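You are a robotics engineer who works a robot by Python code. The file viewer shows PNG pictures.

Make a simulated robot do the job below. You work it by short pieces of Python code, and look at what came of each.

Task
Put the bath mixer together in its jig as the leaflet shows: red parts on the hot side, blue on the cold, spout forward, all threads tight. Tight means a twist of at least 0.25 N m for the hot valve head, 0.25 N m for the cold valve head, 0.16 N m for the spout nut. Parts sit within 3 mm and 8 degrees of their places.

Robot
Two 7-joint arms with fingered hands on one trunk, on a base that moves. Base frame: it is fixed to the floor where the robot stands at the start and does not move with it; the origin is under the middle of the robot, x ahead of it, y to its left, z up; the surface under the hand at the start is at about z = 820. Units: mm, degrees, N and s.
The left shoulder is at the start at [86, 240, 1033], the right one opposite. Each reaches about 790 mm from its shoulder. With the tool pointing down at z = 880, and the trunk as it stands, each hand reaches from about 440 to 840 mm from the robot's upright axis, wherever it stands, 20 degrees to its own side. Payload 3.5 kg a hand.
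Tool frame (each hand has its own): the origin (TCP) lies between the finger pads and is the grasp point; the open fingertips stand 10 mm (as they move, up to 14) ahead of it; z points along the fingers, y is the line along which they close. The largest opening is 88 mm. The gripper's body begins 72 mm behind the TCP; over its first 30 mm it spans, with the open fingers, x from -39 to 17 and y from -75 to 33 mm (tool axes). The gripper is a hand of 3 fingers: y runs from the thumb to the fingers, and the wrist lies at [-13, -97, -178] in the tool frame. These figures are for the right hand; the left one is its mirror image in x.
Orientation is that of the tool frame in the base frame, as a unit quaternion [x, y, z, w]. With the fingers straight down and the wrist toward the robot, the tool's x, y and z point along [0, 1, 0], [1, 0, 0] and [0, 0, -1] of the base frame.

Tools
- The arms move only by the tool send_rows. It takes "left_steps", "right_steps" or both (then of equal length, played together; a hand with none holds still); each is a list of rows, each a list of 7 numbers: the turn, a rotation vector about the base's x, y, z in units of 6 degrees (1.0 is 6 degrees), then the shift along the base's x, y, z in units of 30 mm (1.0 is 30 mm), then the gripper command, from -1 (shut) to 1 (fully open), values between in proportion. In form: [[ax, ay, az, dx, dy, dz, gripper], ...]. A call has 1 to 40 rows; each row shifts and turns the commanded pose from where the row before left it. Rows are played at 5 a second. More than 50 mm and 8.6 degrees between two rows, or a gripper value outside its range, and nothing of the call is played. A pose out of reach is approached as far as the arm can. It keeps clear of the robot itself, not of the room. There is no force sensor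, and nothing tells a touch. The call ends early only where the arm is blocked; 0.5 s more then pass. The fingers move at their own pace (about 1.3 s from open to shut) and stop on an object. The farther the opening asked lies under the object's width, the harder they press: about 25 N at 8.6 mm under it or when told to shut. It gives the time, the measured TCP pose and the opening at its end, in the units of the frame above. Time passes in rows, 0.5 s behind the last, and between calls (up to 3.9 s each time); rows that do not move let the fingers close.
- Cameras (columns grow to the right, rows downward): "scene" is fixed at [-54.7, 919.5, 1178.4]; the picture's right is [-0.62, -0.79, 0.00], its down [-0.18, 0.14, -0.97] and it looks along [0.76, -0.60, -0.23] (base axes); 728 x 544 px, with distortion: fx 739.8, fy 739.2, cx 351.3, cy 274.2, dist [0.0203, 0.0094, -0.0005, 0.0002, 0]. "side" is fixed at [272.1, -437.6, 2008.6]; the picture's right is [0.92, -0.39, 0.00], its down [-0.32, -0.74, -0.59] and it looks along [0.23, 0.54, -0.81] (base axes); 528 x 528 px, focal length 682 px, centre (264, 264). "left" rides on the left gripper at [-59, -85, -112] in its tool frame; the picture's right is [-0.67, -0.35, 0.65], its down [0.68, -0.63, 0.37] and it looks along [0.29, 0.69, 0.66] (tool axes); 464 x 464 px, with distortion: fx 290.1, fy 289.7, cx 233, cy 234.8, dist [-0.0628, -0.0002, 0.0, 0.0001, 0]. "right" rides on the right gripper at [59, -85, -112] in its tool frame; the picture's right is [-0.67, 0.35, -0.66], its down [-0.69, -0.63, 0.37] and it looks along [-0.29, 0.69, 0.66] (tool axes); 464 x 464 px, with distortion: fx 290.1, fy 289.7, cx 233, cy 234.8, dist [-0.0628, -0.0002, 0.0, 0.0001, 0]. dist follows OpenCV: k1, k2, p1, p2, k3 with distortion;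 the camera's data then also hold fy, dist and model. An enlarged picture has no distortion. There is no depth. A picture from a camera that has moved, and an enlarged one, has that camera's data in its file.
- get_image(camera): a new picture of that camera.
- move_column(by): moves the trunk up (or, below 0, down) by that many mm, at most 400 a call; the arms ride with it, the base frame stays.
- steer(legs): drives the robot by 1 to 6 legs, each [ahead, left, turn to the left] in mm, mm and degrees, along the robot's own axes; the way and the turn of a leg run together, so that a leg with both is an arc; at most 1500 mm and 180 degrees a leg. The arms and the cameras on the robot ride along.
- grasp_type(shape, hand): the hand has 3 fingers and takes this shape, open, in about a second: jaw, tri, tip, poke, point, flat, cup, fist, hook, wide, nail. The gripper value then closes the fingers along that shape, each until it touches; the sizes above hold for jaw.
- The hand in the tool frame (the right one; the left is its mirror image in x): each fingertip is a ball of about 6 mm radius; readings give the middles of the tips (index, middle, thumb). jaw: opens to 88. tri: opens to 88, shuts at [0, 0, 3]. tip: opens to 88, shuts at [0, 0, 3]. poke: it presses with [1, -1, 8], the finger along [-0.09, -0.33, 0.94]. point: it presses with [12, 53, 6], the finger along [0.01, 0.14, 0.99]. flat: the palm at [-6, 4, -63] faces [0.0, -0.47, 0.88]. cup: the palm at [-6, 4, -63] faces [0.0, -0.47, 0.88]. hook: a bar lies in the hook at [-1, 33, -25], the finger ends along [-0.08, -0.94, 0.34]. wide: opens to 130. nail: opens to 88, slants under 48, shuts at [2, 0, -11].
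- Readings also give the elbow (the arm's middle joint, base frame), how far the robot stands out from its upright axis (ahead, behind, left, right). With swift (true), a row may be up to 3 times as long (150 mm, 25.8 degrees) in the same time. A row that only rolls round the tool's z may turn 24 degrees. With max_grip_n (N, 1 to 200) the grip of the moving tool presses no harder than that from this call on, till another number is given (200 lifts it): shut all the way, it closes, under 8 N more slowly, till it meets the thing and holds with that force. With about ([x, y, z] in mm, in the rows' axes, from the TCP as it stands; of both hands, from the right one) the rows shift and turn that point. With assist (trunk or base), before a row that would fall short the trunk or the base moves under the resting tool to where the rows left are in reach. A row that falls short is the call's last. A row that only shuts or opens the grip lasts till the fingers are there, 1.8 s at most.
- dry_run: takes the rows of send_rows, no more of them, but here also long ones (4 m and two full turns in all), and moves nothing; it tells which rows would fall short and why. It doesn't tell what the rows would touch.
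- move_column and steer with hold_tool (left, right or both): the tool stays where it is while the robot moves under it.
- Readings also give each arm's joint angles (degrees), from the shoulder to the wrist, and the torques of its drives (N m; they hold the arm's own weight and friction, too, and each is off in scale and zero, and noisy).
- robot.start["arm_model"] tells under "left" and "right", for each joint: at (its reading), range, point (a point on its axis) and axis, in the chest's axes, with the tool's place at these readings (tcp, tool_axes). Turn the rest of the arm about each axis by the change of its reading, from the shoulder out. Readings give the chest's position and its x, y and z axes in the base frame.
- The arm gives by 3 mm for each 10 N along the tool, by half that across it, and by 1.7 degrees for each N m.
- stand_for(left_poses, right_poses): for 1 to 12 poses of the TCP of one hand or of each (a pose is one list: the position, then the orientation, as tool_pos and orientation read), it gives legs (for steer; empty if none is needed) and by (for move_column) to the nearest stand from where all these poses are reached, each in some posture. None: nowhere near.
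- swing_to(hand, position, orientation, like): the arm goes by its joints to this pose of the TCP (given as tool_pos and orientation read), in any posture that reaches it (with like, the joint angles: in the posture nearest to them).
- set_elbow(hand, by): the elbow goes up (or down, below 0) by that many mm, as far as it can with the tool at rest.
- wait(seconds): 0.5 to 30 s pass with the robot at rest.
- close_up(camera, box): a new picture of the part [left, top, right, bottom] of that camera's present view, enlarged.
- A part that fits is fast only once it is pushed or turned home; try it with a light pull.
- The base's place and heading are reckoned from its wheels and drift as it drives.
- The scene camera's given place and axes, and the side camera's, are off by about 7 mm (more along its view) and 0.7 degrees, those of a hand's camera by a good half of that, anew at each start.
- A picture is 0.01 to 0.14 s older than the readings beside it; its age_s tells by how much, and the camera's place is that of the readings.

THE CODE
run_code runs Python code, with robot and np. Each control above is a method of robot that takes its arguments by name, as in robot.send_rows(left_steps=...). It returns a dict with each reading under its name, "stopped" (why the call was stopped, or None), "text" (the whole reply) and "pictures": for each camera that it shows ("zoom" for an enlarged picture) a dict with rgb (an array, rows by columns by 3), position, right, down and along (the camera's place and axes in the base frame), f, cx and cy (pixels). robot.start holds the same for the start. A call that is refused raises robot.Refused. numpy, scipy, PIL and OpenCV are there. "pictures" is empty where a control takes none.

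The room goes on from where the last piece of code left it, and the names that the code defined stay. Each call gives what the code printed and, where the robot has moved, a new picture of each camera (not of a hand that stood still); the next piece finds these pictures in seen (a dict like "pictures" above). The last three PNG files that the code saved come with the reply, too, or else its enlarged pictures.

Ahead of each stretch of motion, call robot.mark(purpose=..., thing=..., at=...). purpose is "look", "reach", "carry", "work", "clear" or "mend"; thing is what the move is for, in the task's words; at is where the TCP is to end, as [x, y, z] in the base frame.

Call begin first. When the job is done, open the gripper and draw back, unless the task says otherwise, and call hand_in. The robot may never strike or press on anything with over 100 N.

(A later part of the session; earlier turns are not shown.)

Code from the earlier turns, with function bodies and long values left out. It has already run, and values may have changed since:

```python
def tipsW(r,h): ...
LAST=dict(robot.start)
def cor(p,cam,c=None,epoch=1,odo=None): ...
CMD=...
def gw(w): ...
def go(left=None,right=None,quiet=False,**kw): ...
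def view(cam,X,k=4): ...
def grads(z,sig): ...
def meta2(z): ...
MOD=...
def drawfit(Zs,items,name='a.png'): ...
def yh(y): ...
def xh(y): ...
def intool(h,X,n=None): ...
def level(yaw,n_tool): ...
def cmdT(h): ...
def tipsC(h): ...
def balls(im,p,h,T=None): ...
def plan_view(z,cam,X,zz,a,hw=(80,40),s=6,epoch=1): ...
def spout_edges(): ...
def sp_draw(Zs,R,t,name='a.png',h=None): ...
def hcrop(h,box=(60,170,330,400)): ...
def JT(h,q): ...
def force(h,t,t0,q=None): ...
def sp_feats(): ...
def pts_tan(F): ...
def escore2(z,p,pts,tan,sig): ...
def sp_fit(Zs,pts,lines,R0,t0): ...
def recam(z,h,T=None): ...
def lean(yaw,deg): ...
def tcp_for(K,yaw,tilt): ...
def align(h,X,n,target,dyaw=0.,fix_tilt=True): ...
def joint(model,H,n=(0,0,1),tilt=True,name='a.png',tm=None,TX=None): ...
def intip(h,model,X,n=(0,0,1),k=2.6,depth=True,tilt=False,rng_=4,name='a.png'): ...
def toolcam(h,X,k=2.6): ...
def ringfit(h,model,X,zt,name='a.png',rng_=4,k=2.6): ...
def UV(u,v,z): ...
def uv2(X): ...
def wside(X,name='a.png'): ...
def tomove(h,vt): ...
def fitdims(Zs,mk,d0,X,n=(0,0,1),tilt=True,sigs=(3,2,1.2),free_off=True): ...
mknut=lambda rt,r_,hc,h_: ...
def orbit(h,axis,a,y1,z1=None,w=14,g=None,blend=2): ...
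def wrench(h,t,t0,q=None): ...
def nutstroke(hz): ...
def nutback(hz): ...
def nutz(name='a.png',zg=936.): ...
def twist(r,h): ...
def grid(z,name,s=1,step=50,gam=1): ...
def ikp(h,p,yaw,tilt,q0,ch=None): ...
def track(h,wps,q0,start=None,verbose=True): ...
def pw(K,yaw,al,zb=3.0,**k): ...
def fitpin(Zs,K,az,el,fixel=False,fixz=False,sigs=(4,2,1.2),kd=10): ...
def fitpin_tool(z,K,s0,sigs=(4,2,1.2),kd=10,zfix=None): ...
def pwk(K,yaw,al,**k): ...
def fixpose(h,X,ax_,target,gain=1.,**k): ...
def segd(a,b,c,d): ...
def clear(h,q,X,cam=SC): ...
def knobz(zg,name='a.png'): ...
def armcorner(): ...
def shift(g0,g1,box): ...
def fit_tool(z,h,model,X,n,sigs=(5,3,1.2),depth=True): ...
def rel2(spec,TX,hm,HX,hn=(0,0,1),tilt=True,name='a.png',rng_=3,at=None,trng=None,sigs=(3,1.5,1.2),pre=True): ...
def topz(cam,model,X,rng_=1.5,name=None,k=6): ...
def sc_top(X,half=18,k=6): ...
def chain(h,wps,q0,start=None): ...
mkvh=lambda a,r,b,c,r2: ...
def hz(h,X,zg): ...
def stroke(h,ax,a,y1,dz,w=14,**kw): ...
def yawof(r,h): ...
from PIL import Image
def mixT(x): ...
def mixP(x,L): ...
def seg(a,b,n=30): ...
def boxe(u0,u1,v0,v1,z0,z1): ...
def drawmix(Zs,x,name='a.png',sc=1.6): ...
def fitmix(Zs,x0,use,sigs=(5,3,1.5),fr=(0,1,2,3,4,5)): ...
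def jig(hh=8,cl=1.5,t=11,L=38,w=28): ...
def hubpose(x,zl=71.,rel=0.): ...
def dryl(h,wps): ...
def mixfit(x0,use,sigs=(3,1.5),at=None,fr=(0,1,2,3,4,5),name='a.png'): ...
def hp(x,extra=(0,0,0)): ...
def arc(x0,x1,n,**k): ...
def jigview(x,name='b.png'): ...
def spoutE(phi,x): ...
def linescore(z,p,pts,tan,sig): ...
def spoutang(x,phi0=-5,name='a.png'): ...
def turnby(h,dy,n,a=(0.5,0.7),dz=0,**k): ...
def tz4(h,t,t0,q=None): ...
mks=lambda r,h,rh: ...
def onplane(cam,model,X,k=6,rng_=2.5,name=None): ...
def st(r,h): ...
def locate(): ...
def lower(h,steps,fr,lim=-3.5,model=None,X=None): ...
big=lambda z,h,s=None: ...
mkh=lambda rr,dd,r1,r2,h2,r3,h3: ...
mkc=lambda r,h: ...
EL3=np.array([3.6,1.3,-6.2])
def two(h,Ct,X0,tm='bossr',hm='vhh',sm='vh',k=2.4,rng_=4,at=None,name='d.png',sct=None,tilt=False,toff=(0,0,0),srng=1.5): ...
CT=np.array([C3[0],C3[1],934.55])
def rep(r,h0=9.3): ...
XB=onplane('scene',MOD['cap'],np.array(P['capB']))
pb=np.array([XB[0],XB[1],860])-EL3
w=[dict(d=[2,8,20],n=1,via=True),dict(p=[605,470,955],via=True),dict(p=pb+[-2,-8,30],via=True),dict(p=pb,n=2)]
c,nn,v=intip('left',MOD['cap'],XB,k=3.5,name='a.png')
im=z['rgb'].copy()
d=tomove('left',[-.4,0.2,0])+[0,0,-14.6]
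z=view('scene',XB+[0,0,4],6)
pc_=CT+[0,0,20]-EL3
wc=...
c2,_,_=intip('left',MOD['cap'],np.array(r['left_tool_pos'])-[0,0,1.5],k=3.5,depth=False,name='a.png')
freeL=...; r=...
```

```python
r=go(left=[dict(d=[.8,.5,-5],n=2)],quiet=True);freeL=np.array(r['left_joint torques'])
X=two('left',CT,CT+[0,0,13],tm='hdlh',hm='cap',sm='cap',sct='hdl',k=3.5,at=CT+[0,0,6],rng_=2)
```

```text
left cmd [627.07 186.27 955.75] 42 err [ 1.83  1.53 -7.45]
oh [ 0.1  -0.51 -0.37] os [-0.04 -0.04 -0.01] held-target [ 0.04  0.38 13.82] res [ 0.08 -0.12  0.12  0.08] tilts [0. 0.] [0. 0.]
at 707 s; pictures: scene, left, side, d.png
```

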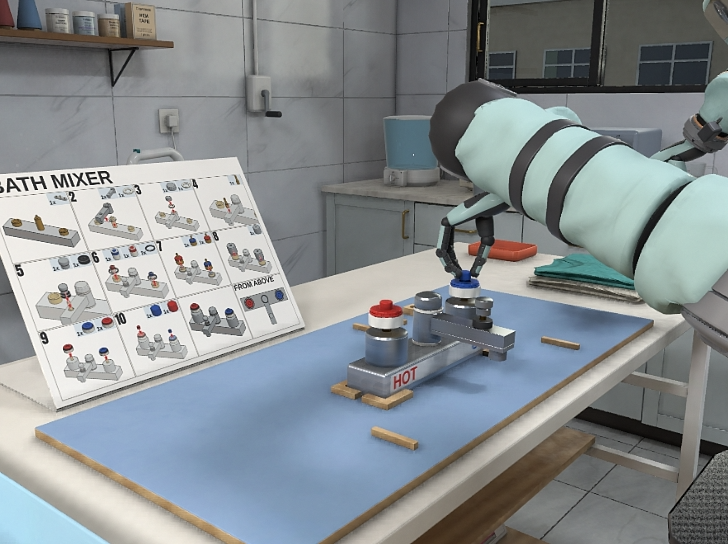

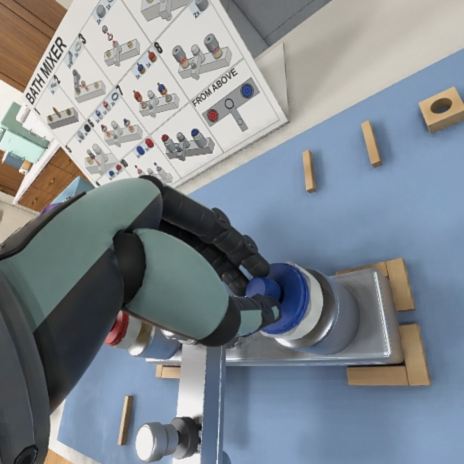

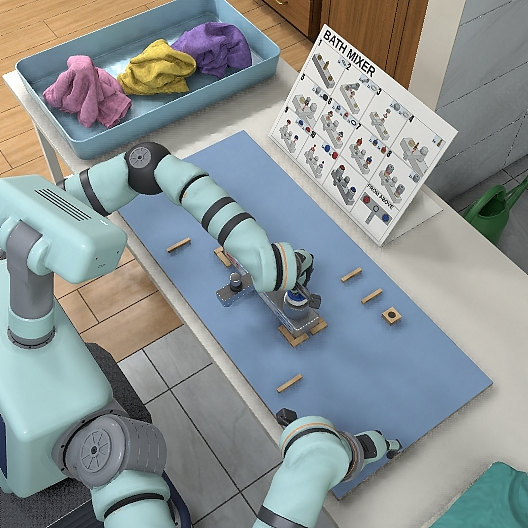

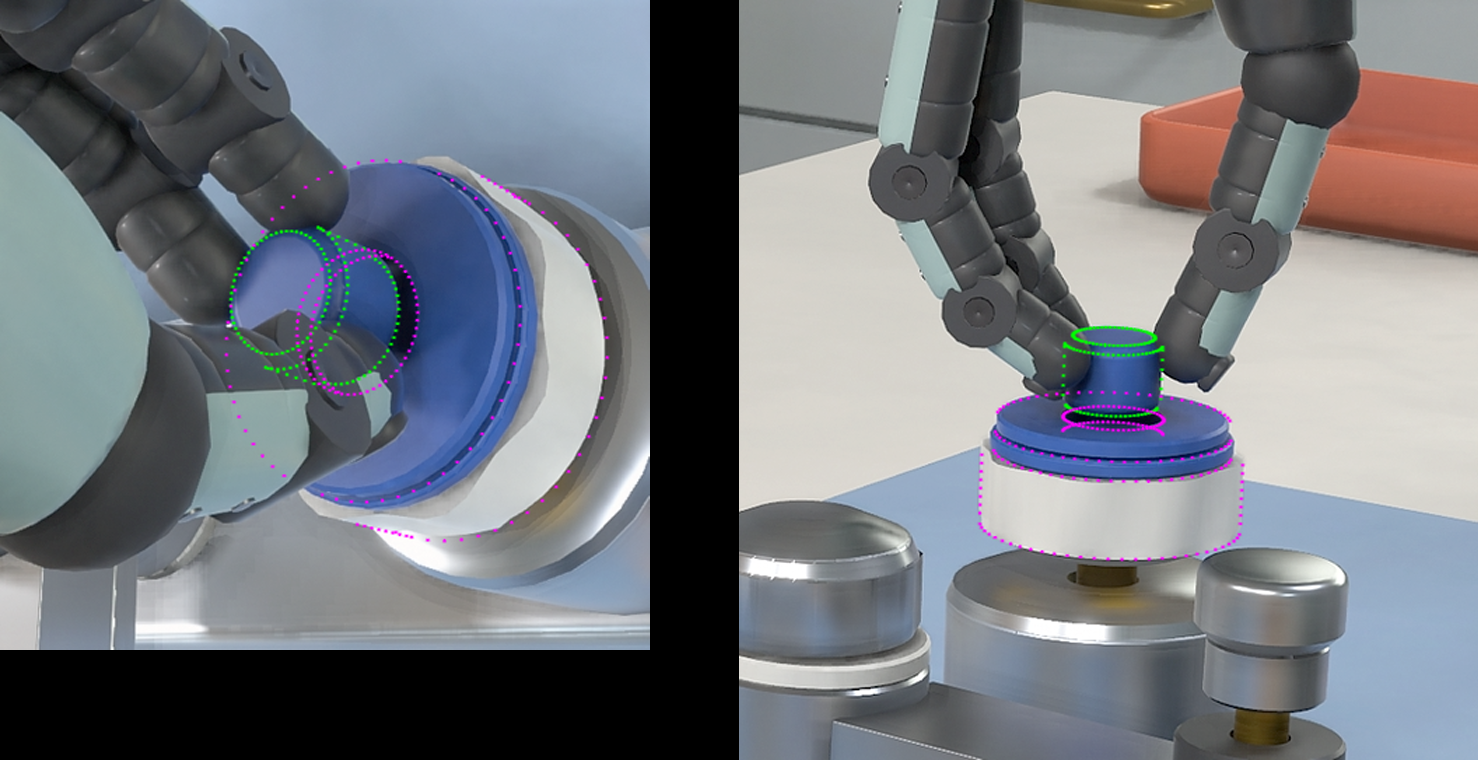

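```python
robot.mark(purpose='work',thing='blue cap',at=[627.1,186.1,950])
r=lower('left',[[0,-.15,-3],-2.5],freeL,lim=-3.5);print(r['left_width'],r['left_fingertips'],r['left_tool_pos'])
X=two('left',CT,CT+[0,0,10],tm='hdlh',hm='cap',sm='cap',sct='hdl',k=3.5,at=CT+[0,0,6],rng_=2)
```

```text
left cmd [627.07 186.12 952.75] 42 err [ 2.53  1.08 -8.25]
   F [-2.1  0.2  0.3]
    left cmd [627.07 186.12 950.25] 42 err [ 1.93  1.08 -5.25]
   F [-2.1  0.7 -2. ]
9.8 [[-6.5, 10.1, 4.0], [7.6, 9.3, 3.3], [0.1, -13.0, 2.0]] [629.0, 187.2, 945.0]
oh [-0.6   0.2   0.03] os [-0.02  0.   -0.07] held-target [-0.2   0.12 10.49] res [ 0.07 -0.1   0.1   0.07] tilts [0. 0.] [0. 0.]
at 709 s; pictures: scene, left, side, d.png
```

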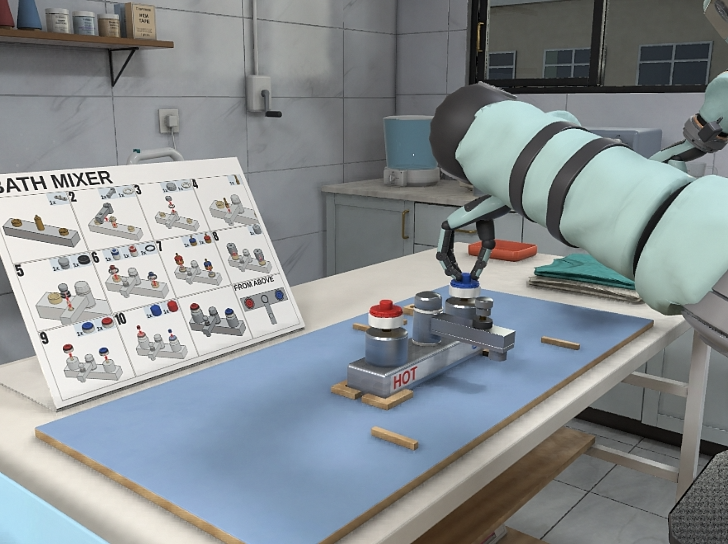

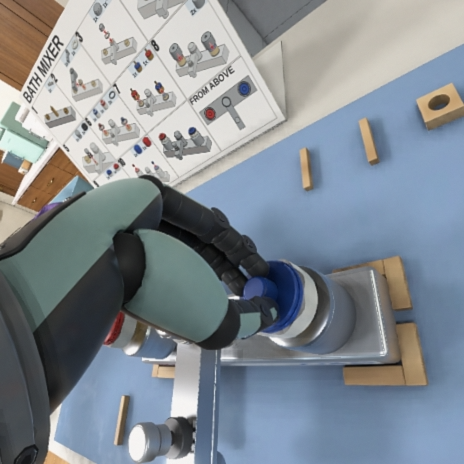

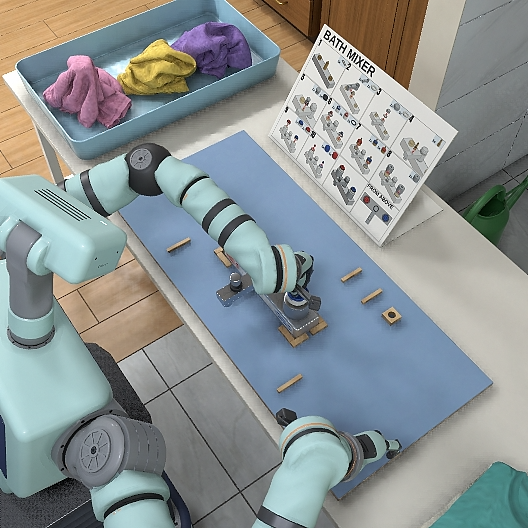

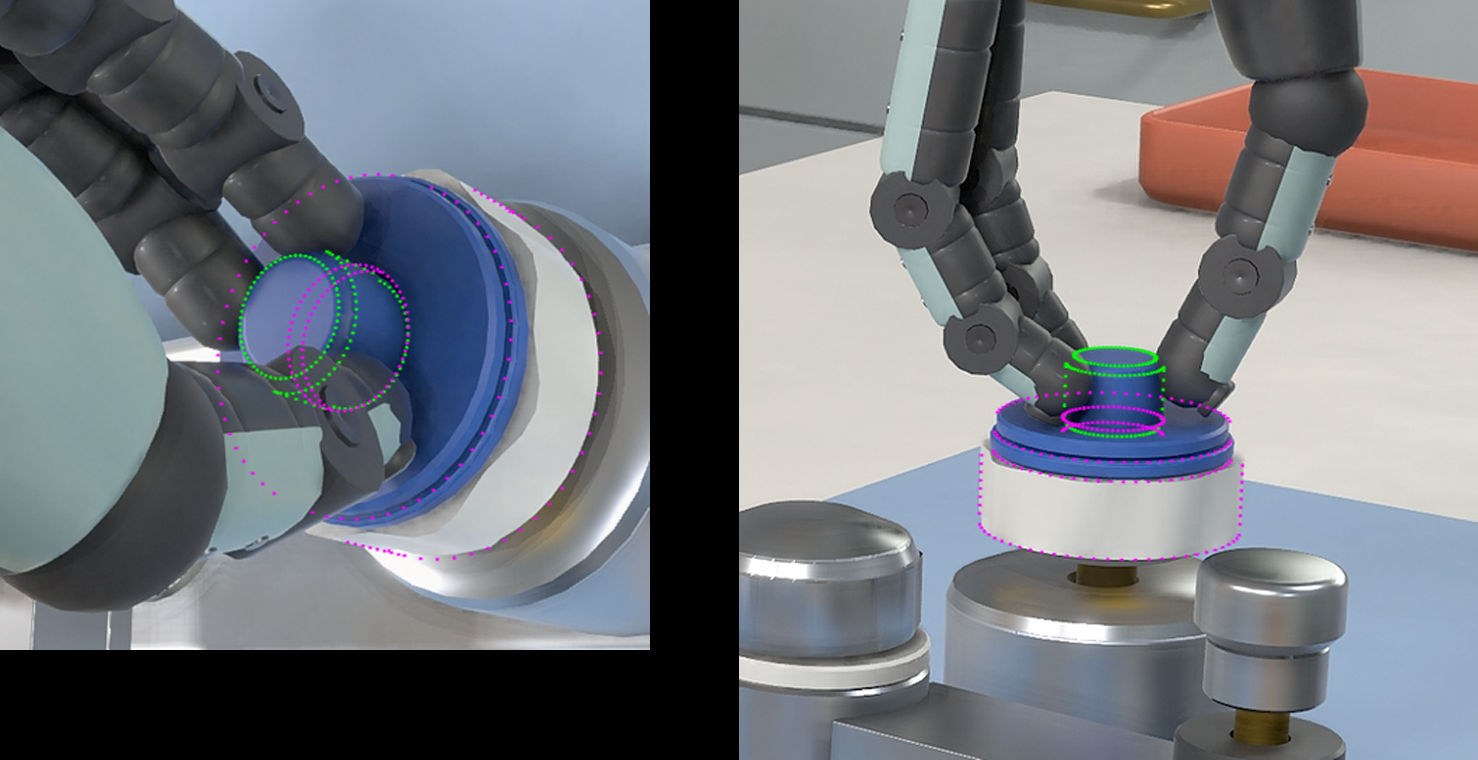

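```python
r=go(left=[dict(g=gw(20),gnow=True,n=1,hold=2),dict(d=[0,0,14],n=2),dict(g=gw(1.5),gnow=True,n=1,hold=2),dict(d=[0,0,-3],n=1)],quiet=True,max_grip_n=20)
freeL=np.array(r['left_joint torques']);print(r['left_width'],r['left_fingertips'],r['left_tool_pos'])
c,_,_=intip('left',MOD['cap'],CT+[0,0,10.4],k=3.5,depth=False,name='a.png');print(c.round(2))
print(topz('scene',MOD['cap'],CT+[0,0,10.4],name='b.png')-CT[2])
```

```text
left cmd [627.07 186.12 961.25] 42 err [ 2.73  1.28 -6.75]
0.0 [[-8.0, -0.2, 2.6], [8.4, -2.1, 1.5], [-0.3, 1.8, -0.2]] [629.8, 187.4, 954.5]
[-0.85 -0.49  9.99]
10.480000000000018
at 713 s; pictures: scene, left, side, a.png, b.png
```

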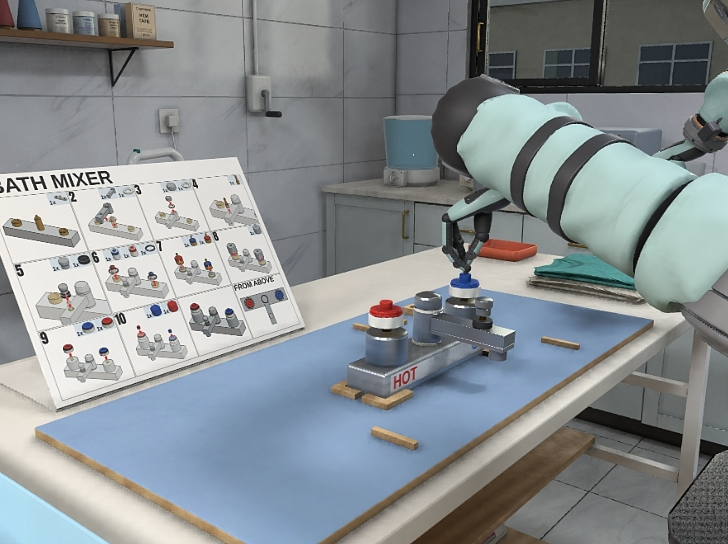

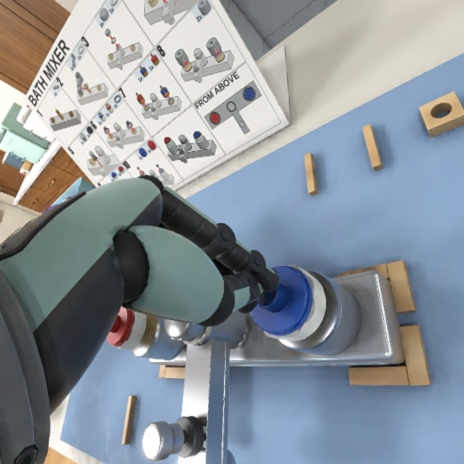

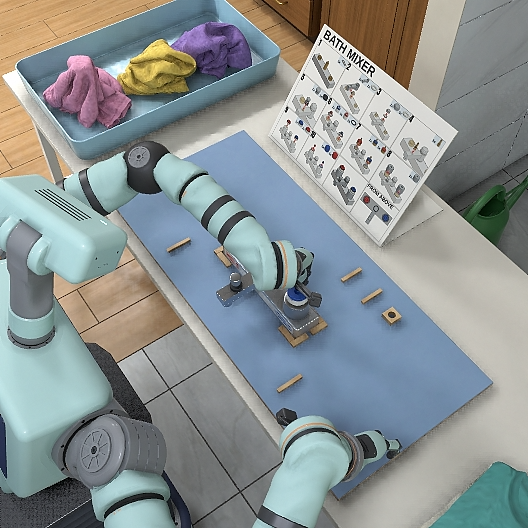

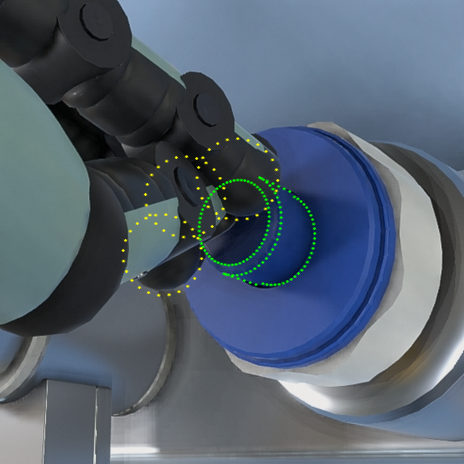

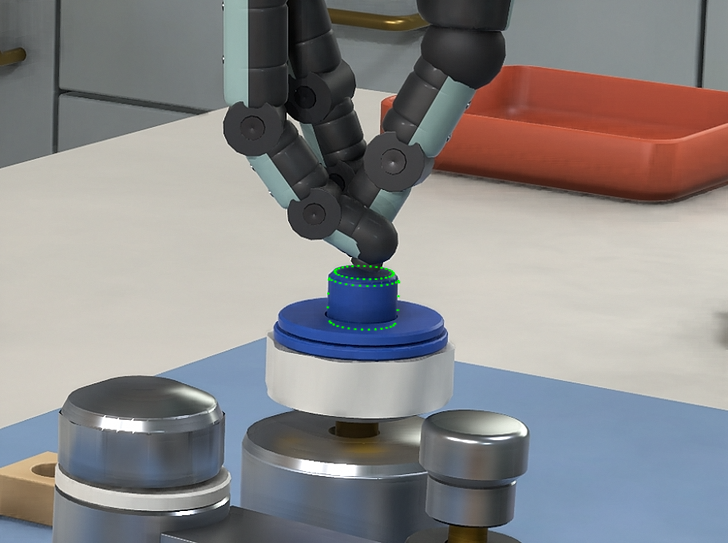

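```python
F=np.zeros(3)
for dz in(-6,-4,-3,-2.5):
    lat=np.clip(-F[:2]*.3,-1.8,1.8)
    r=lower('left',[[lat[0],lat[1],dz]],freeL)
    print(topz('scene',MOD['cap'],CT+[0,0,9.2],name='b.png')-CT[2],r['left_fingertips'],r['left_tool_pos'])
    F=force('left',r['left_joint torques'],freeL)
    if np.linalg.norm(F[:2])>8.5 or F[2]<-16.5: break
z=view('scene',CT+[0,0,8.6],6);Image.fromarray(z['rgb']).save('a.png')
```

```text
left cmd [627.07 186.12 955.25] 42 err [ 3.43  1.38 -3.65]
   F [-7.4  4.1 -5.7]
9.220000000000027 [[-8.0, -0.2, 2.6], [8.4, -2.1, 1.5], [-1.8, 1.9, -0.5]] [630.5, 187.5, 951.6]
    left cmd [628.87 184.88 951.25] 42 err [ 3.03  2.42 -2.05]
   F [-7.7  2.5 -8.3]
10.450000000000045 [[-8.0, -0.2, 2.6], [7.8, -6.5, -1.1], [0.2, 6.3, -1.0]] [631.9, 187.3, 949.2]
    left cmd [630.67 184.13 948.25] 42 err [ 4.33 -0.33 -1.95]
   F [-9.6  5.2 -7. ]
9.220000000000027 [[-5.0, -1.8, 0.8], [8.3, -8.3, -3.2], [2.5, 8.0, -2.1]] [635.0, 183.8, 946.3]
at 716 s; pictures: scene, left, side, b.png, a.png
```

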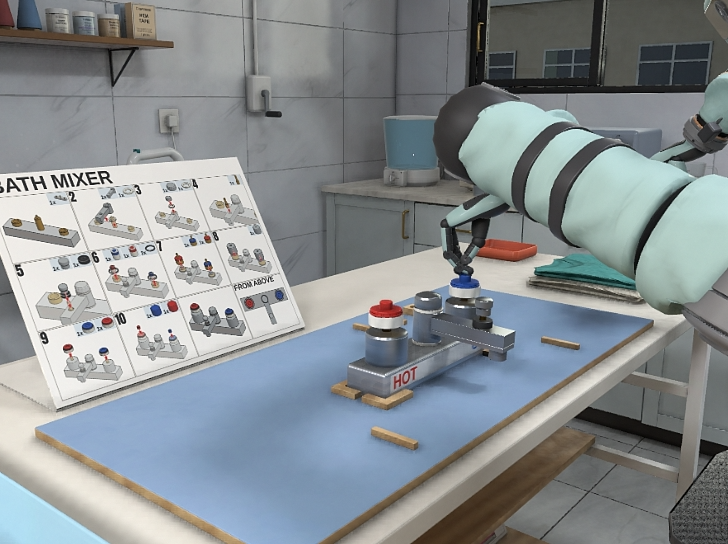

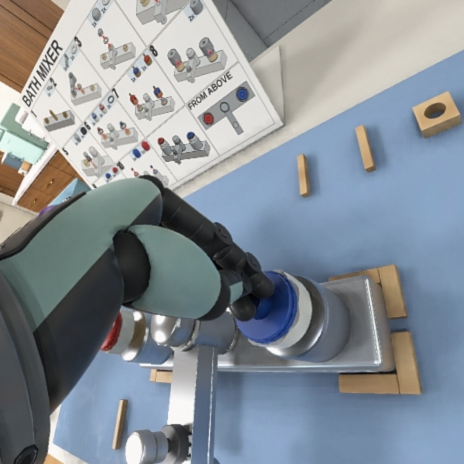

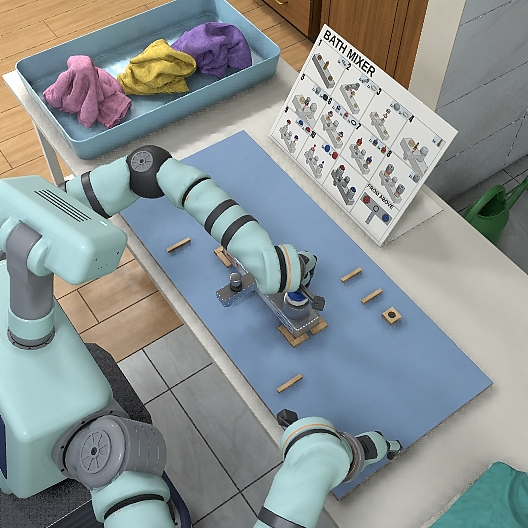

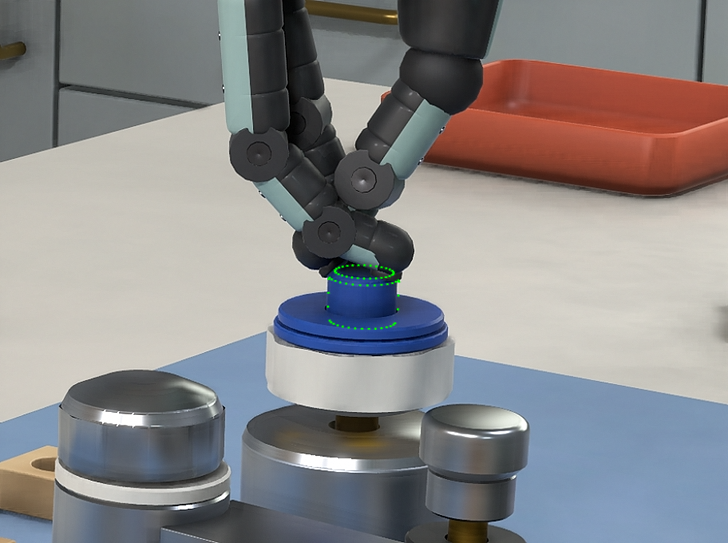

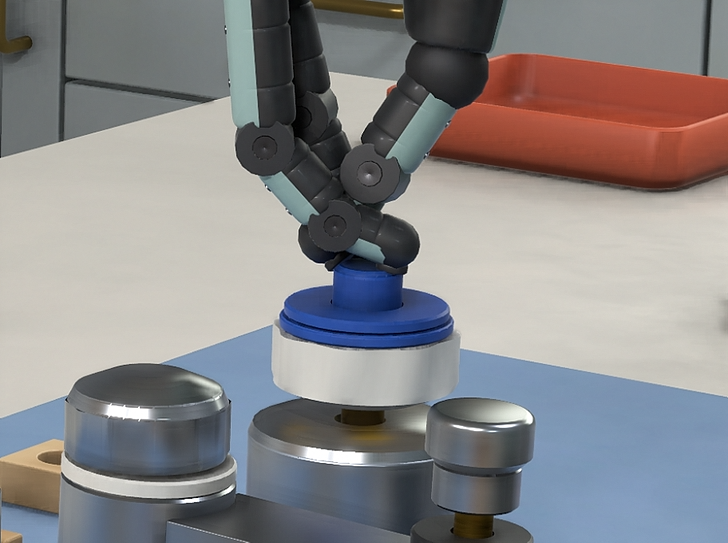

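```python
r=go(left=[dict(d=[-.5,.3,7],n=2),dict(p=[627.2,186.1,969],n=2)],quiet=True)
print(force('left',r['left_joint torques'],freeL).round(1),r['left_tool_pos'])
r=robot.grasp_type(shape='poke',hand='left');LAST.update({k:v for k,v in r.items() if k!='pictures'})
print(r['left_width'],r['left_fingertips'],r['left_tool_pos'],r['left_shape'])
X=two('left',CT,CT+[0,0,9.3],tm='hdlh',hm='cap',sm='cap',sct='hdl',k=3,at=CT+[0,0,12],rng_=2)
print(topz('scene',MOD['cap'],CT+[0,0,9.2])-CT[2], topz('scene',MOD['hdl'],CT))
c,_,_=intip('left',MOD['cap'],X,k=3,depth=False,name='a.png');print(c.round(2))
```

```text
left cmd [627.2 186.1 969. ] 42 err [ 2.   2.4 -7.7]
[-0.6  0.6 -0.3] [629.2, 188.5, 961.3]
0.0 [[-0.7, 6.2, 3.9], [7.2, -3.6, -35.4], [-9.8, 2.0, -32.2]] [629.1, 188.3, 961.0] poke
oh [-0.7  -0.14 -0.22] os [-0.07 -0.03 -0.1 ] held-target [-0.19  0.32  9.54] res [-0.03  0.04 -0.04 -0.02] tilts [0. 0.] [0. 0.]
9.300000000000068 934.48
[-1.02 -0.9  17.29]
at 719 s; pictures: scene, left, side, d.png, a.png
```

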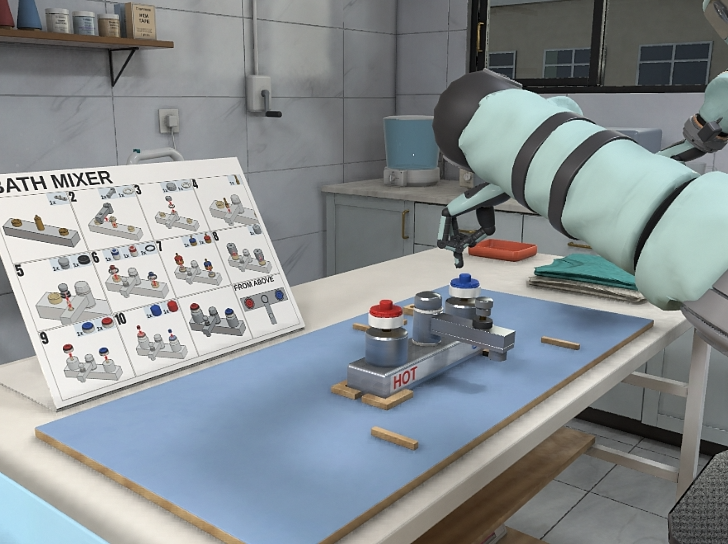

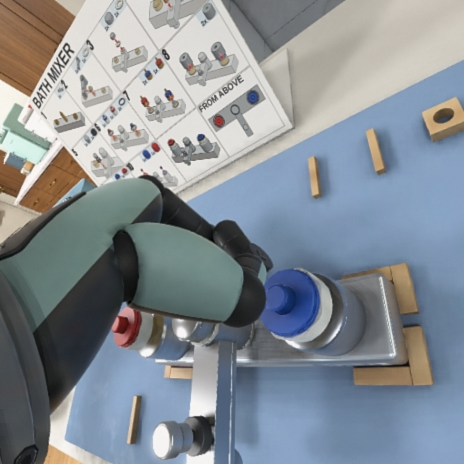

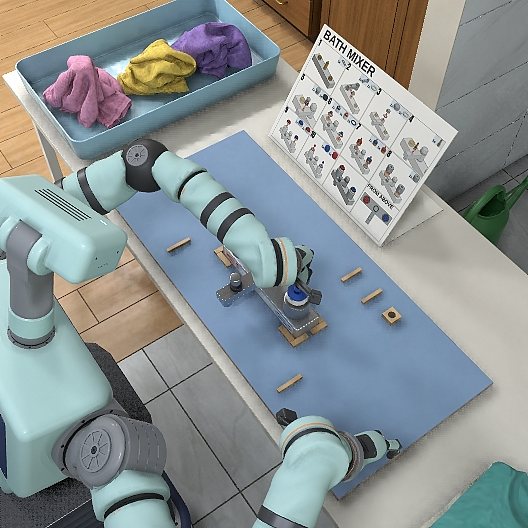

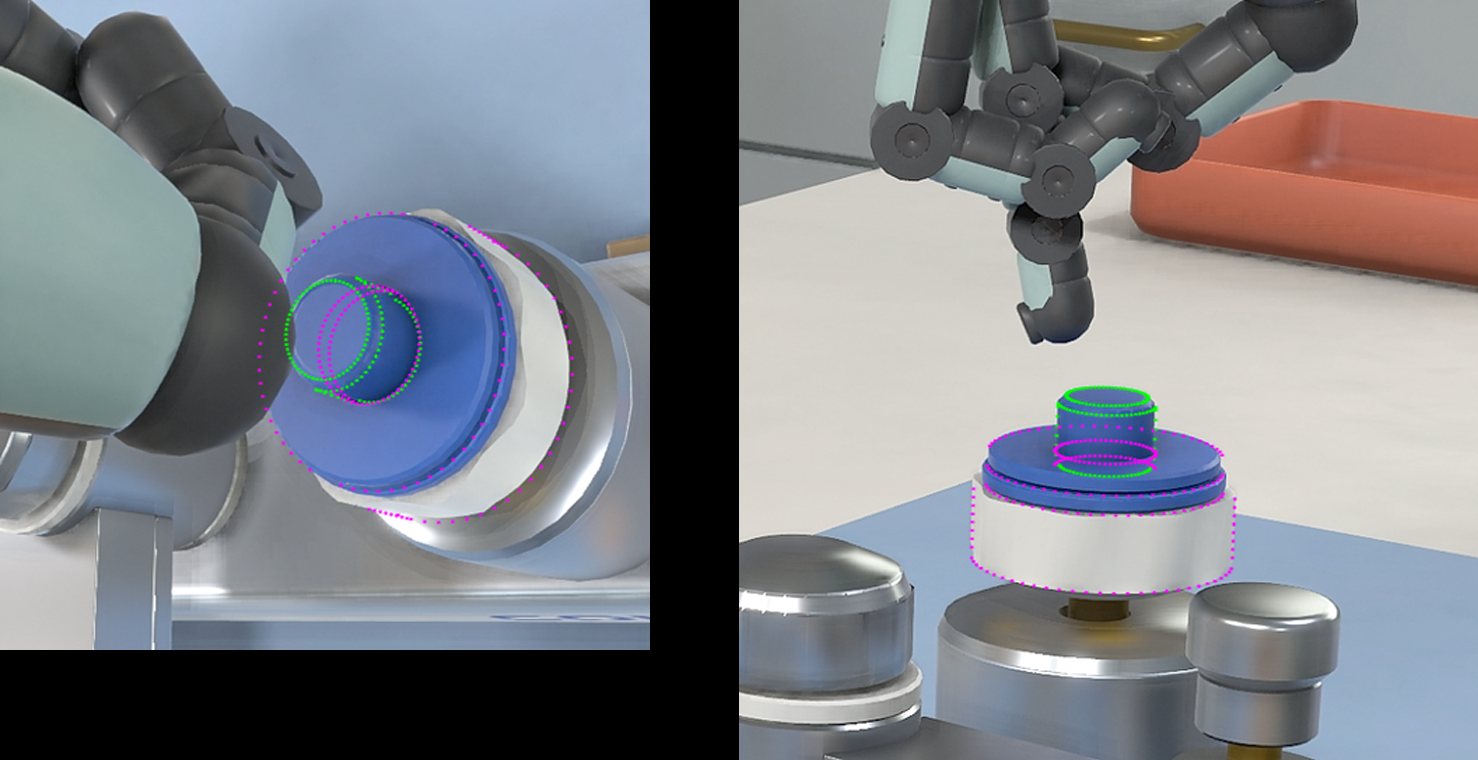

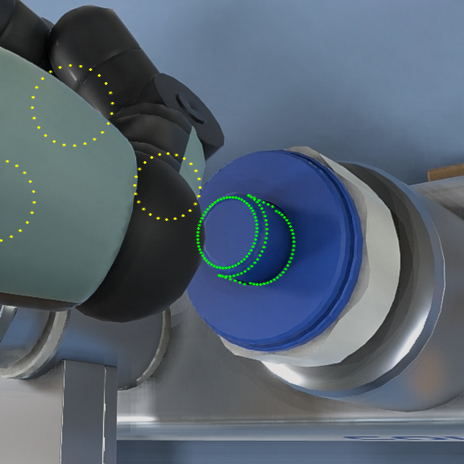

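```python
b=robot.get_image(camera='scene');print([k for k in b]);print(b['text'][:1500])
z=view('scene',CT+[0,0,18],6);Image.fromarray(z['rgb']).save('a.png')
```

```text
['stopped', 'text', 'taken', 'pictures']
taken
at 719 s; pictures: a.png
```

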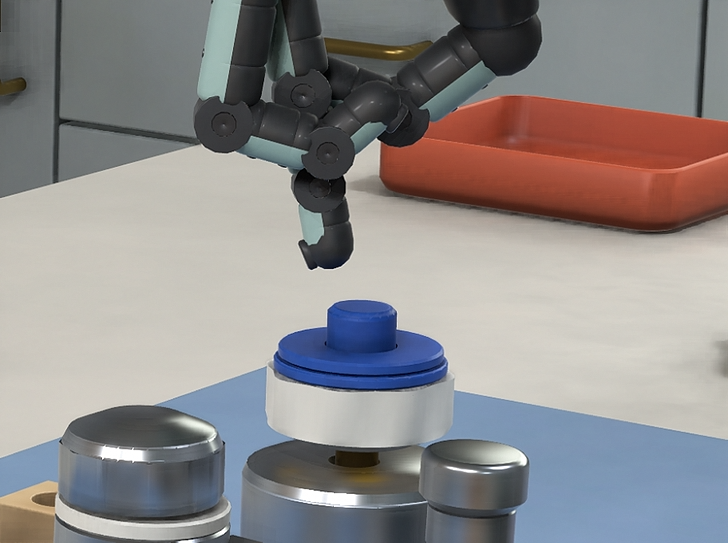

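```python
CMD['left']['g']=1
d=tomove('left',[-.3,-7.2,0])+[0,0,-5.5]
robot.mark(purpose='work',thing='blue cap',at=[float(v) for v in CMD['left']['p']+d-[0,0,13]])
r=go(left=[dict(d=d,n=2)],quiet=True,max_grip_n=200);freeL=np.array(r['left_joint torques']);print(r['left_fingertips'],r['left_tool_pos'])
c,_,_=intip('left',MOD['cap'],X,k=3,depth=False,name='b.png');print(c.round(2))
z=view('scene',CT+[0,0,18],6);Image.fromarray(z['rgb']).save('a.png')
```

```text
left cmd [622.05 181.06 963.5 ] 42 err [ 1.95  2.44 -7.5 ]
[[-0.8, -1.0, 1.6], [7.3, -2.8, -40.1], [-4.5, -2.1, -33.8]] [624.0, 183.5, 956.0]
[-0.65  6.47 12.03]
at 719 s; pictures: scene, left, side, b.png, a.png
```

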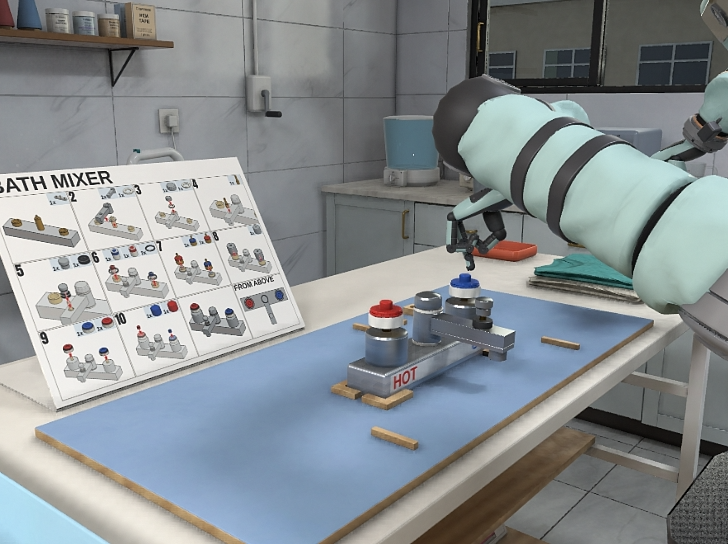

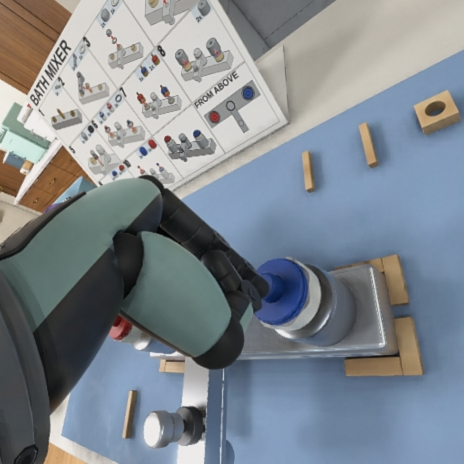

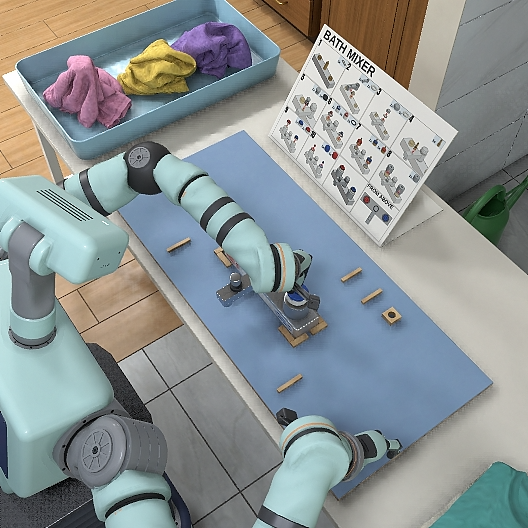

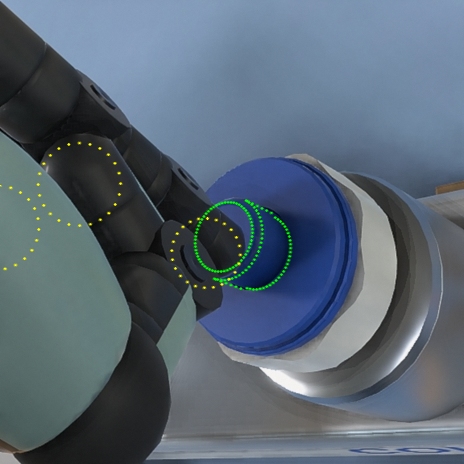

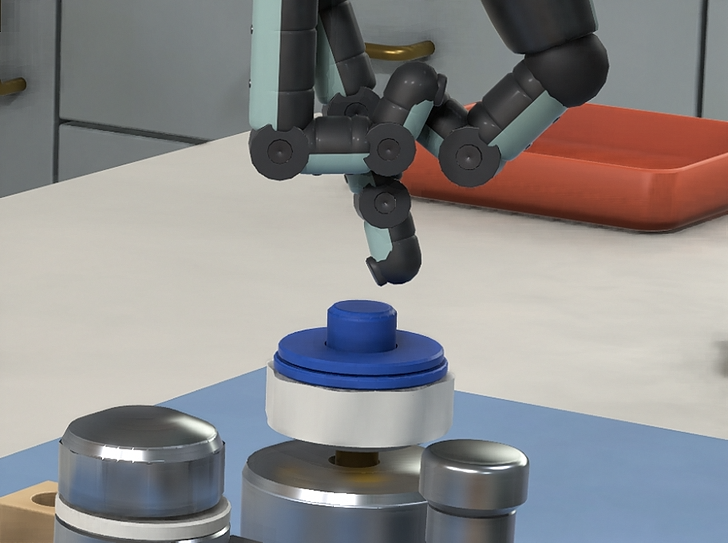

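```python
d=tomove('left',[0.1,5.8,0])
r=go(left=[dict(d=d+[0,0,-1.5],n=2),dict(d=[0,0,-2],n=1)],quiet=True);freeL=np.array(r['left_joint torques']);print(r['left_fingertips'],r['left_tool_pos'])
c,_,_=intip('left',MOD['cap'],X,k=3,depth=False,name='b.png');print(c.round(2))
z=view('scene',CT+[0,0,18],6);Image.fromarray(z['rgb']).save('a.png')
```

```text
left cmd [626.29 185.01 960.  ] 42 err [ 3.11  1.19 -7.7 ]
[[-2.4, -2.0, 1.7], [7.3, -2.8, -40.1], [-4.9, -2.8, -33.7]] [629.4, 186.2, 952.3]
[0.09 0.62 8.72]
at 721 s; pictures: scene, left, side, b.png, a.png
```

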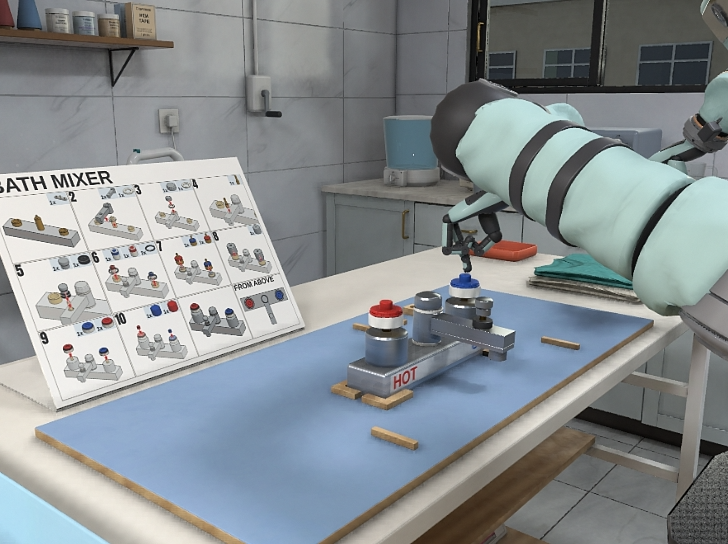

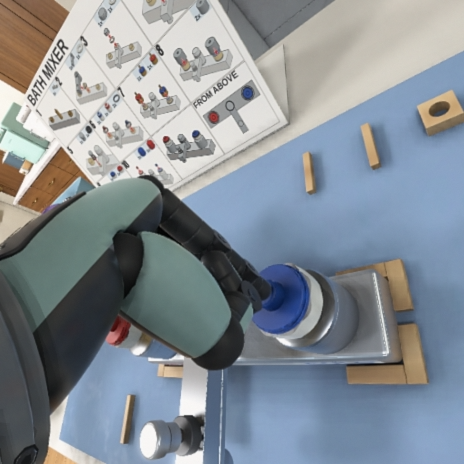

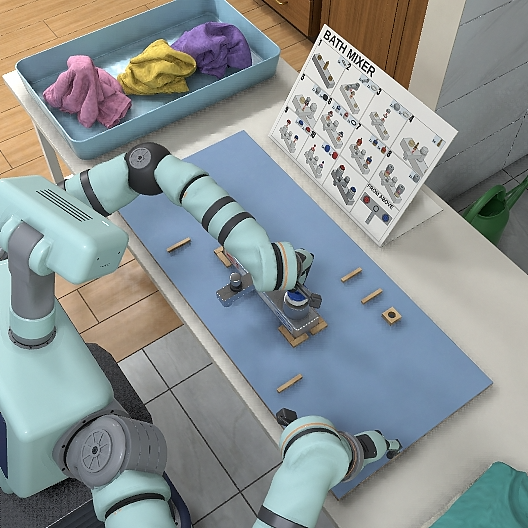

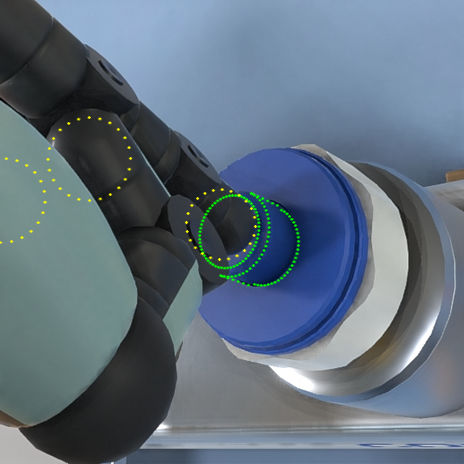

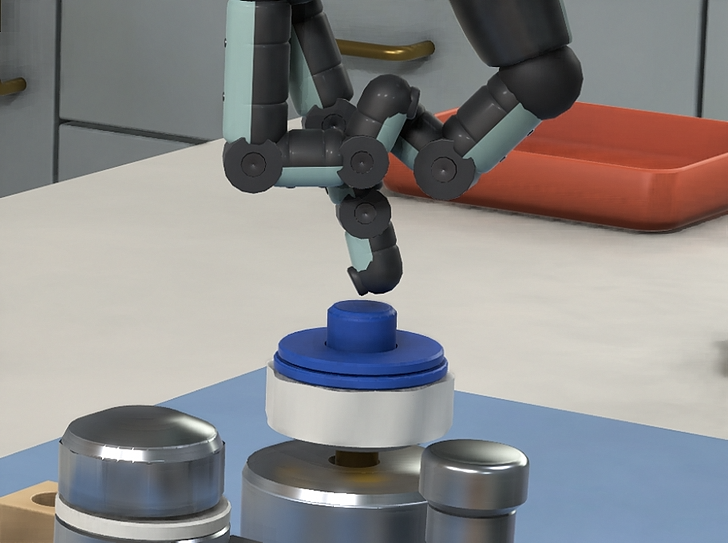

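```python
lat=tomove('left',[1.1,1.6,0])[:2]
for dz in(-6,-4,-3,-2.5):
    r=lower('left',[[lat[0],lat[1],dz]],freeL)
    print(topz('scene',MOD['cap'],CT+[0,0,9.2],name='b.png')-CT[2],r['left_fingertips'][0],r['left_tool_pos'])
    F=force('left',r['left_joint torques'],freeL);lat=np.clip(-F[:2]*.25,-1.3,1.3)
    if np.linalg.norm(F[:2])>7.5 or F[2]<-16.5: break
z=view('scene',CT+[0,0,18],6);Image.fromarray(z['rgb']).save('a.png')
```

```text
left cmd [626.75 186.9  954.  ] 42 err [ 2.65  1.4  -3.  ]
   F [-5.8  2.1 -8.2]
9.1400000000001 [-2.4, -2.0, 1.7] [629.4, 188.3, 951.0]
    left cmd [628.05 186.39 950.  ] 42 err [2.85 2.11 1.  ]
   F [ -9.1   0.8 -15.9]
9.160000000000082 [-2.4, -2.0, 1.7] [630.9, 188.5, 951.0]
at 722 s; pictures: scene, side, b.png, a.png
```

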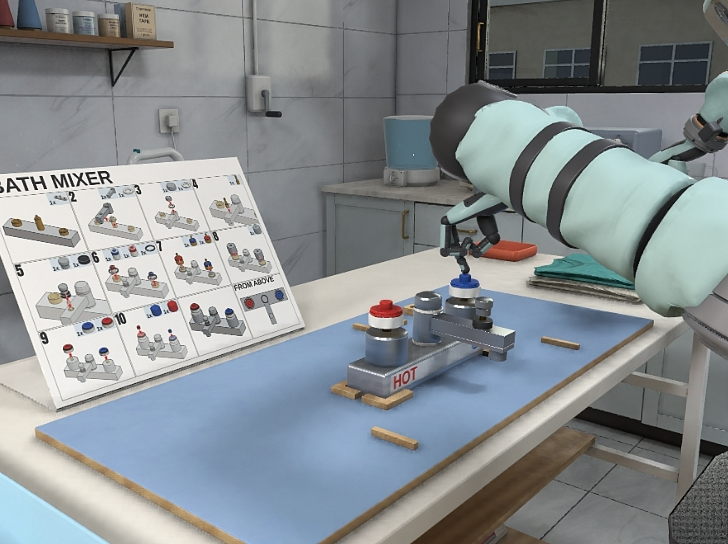

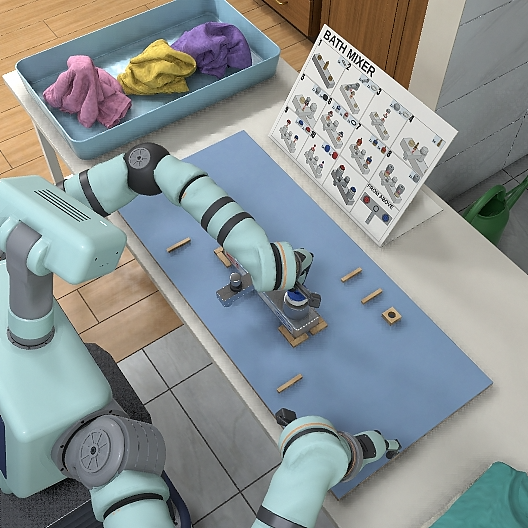

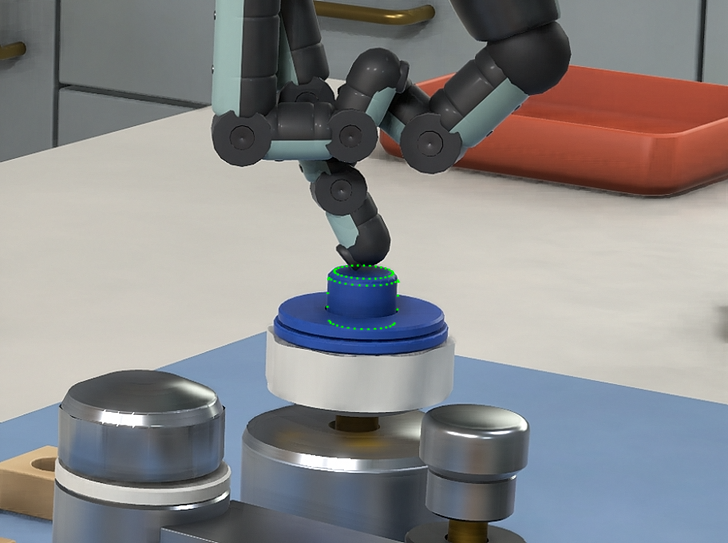

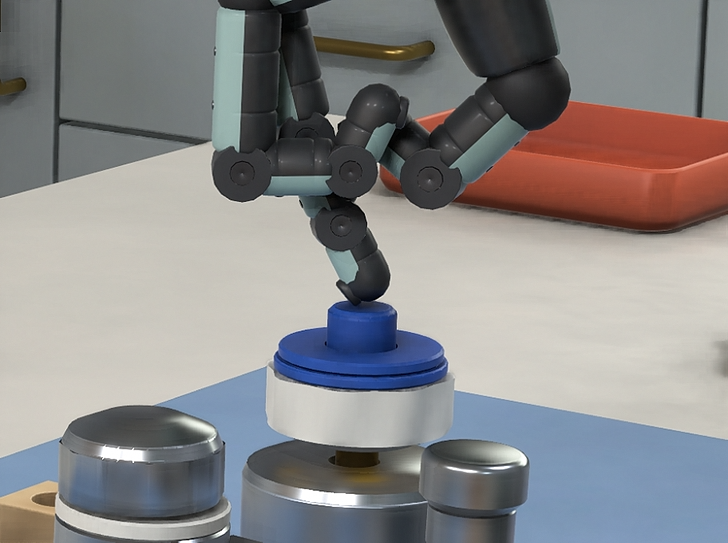

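```python
r=lower('left',[[3.2,-.3,-1.8]],freeL)
print(topz('scene',MOD['cap'],CT+[0,0,9.1],name='b.png')-CT[2],r['left_fingertips'][0],r['left_tool_pos'])
```

```text
left cmd [631.25 186.09 948.2 ] 42 err [-0.25  2.01  2.5 ]
   F [  0.1  -1.1 -16.9]
9.170000000000073 [-1.5, -2.9, 2.1] [631.0, 188.1, 950.7]
at 723 s; pictures: scene, side, b.png
```

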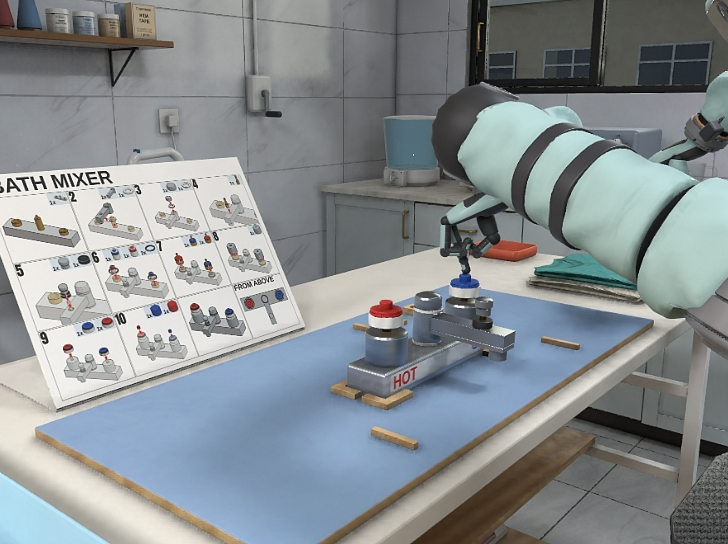

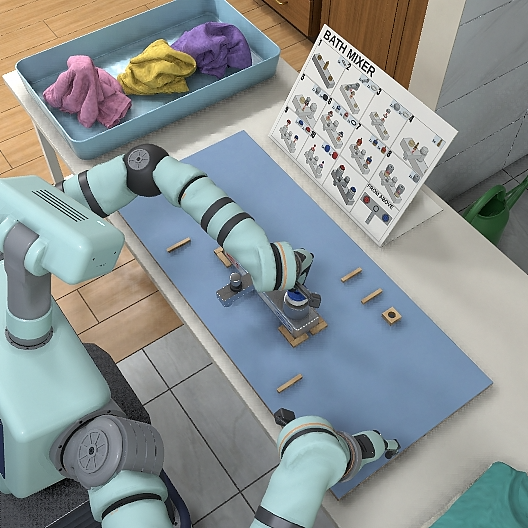

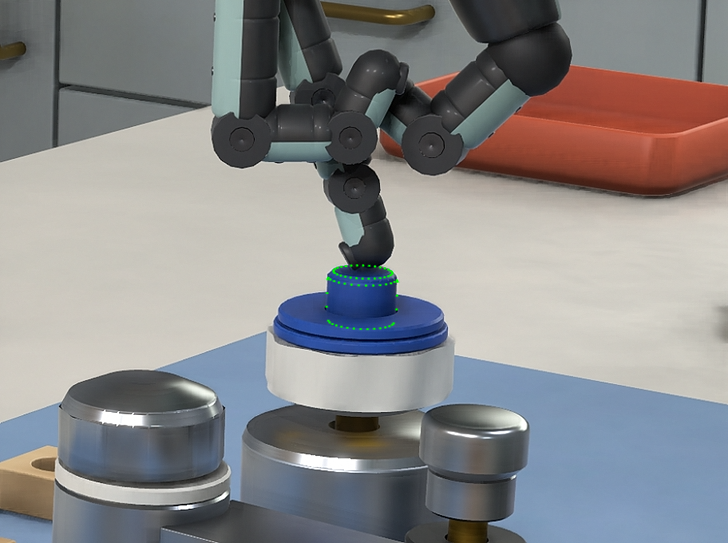

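```python
r=go(left=[dict(p=[627.2,186.4,958],n=2),dict(p=[627,186,968],n=1)],quiet=True)
r=robot.grasp_type(shape='tri',hand='left');CMD['left']['g']=1
robot.mark(purpose='work',thing='blue cap',at=[626.8,185.8,950.3])
r=go(left=[dict(p=[626.7,185.8,960],g=gw(23),gnow=True,n=4,hold=1),dict(p=[626.7,185.8,950.3],n=3)],quiet=True);print(r['left_width'],r['left_fingertips'],r['left_tool_pos'])
freeL=np.array(r['left_joint torques'])
X=two('left',CT,CT+[0,0,9.3],tm='hdlh',hm='cap',sm='cap',sct='hdl',k=3,at=CT+[0,0,6],rng_=2)
c,_,_=intip('left',MOD['cap'],X,k=3.5,depth=False,name=None);print(c.round(2))
print(topz('scene',MOD['cap'],CT+[0,0,9.2])-CT[2], topz('scene',MOD['hdl'],CT))
```

```text
left cmd [627. 186. 968.] 42 err [ 2.4  2.5 -6.1]
    left cmd [626.7 185.8 950.3] 42 err [ 0.6 -0.5 -6.3]
22.5 [[-6.4, 16.8, 3.3], [7.1, 18.4, 2.5], [0.3, -17.0, 1.9]] [627.3, 185.3, 944.0]
oh [-0.6  -0.75 -0.72] os [-0.02 -0.   -0.04] held-target [ 0.19 -0.26  9.42] res [-0.01  0.01 -0.01 -0.01] tilts [0. 0.] [0. 0.]
[-1.26  1.64  1.37]
9.360000000000014 934.47
at 727 s; pictures: scene, left, side, d.png
```

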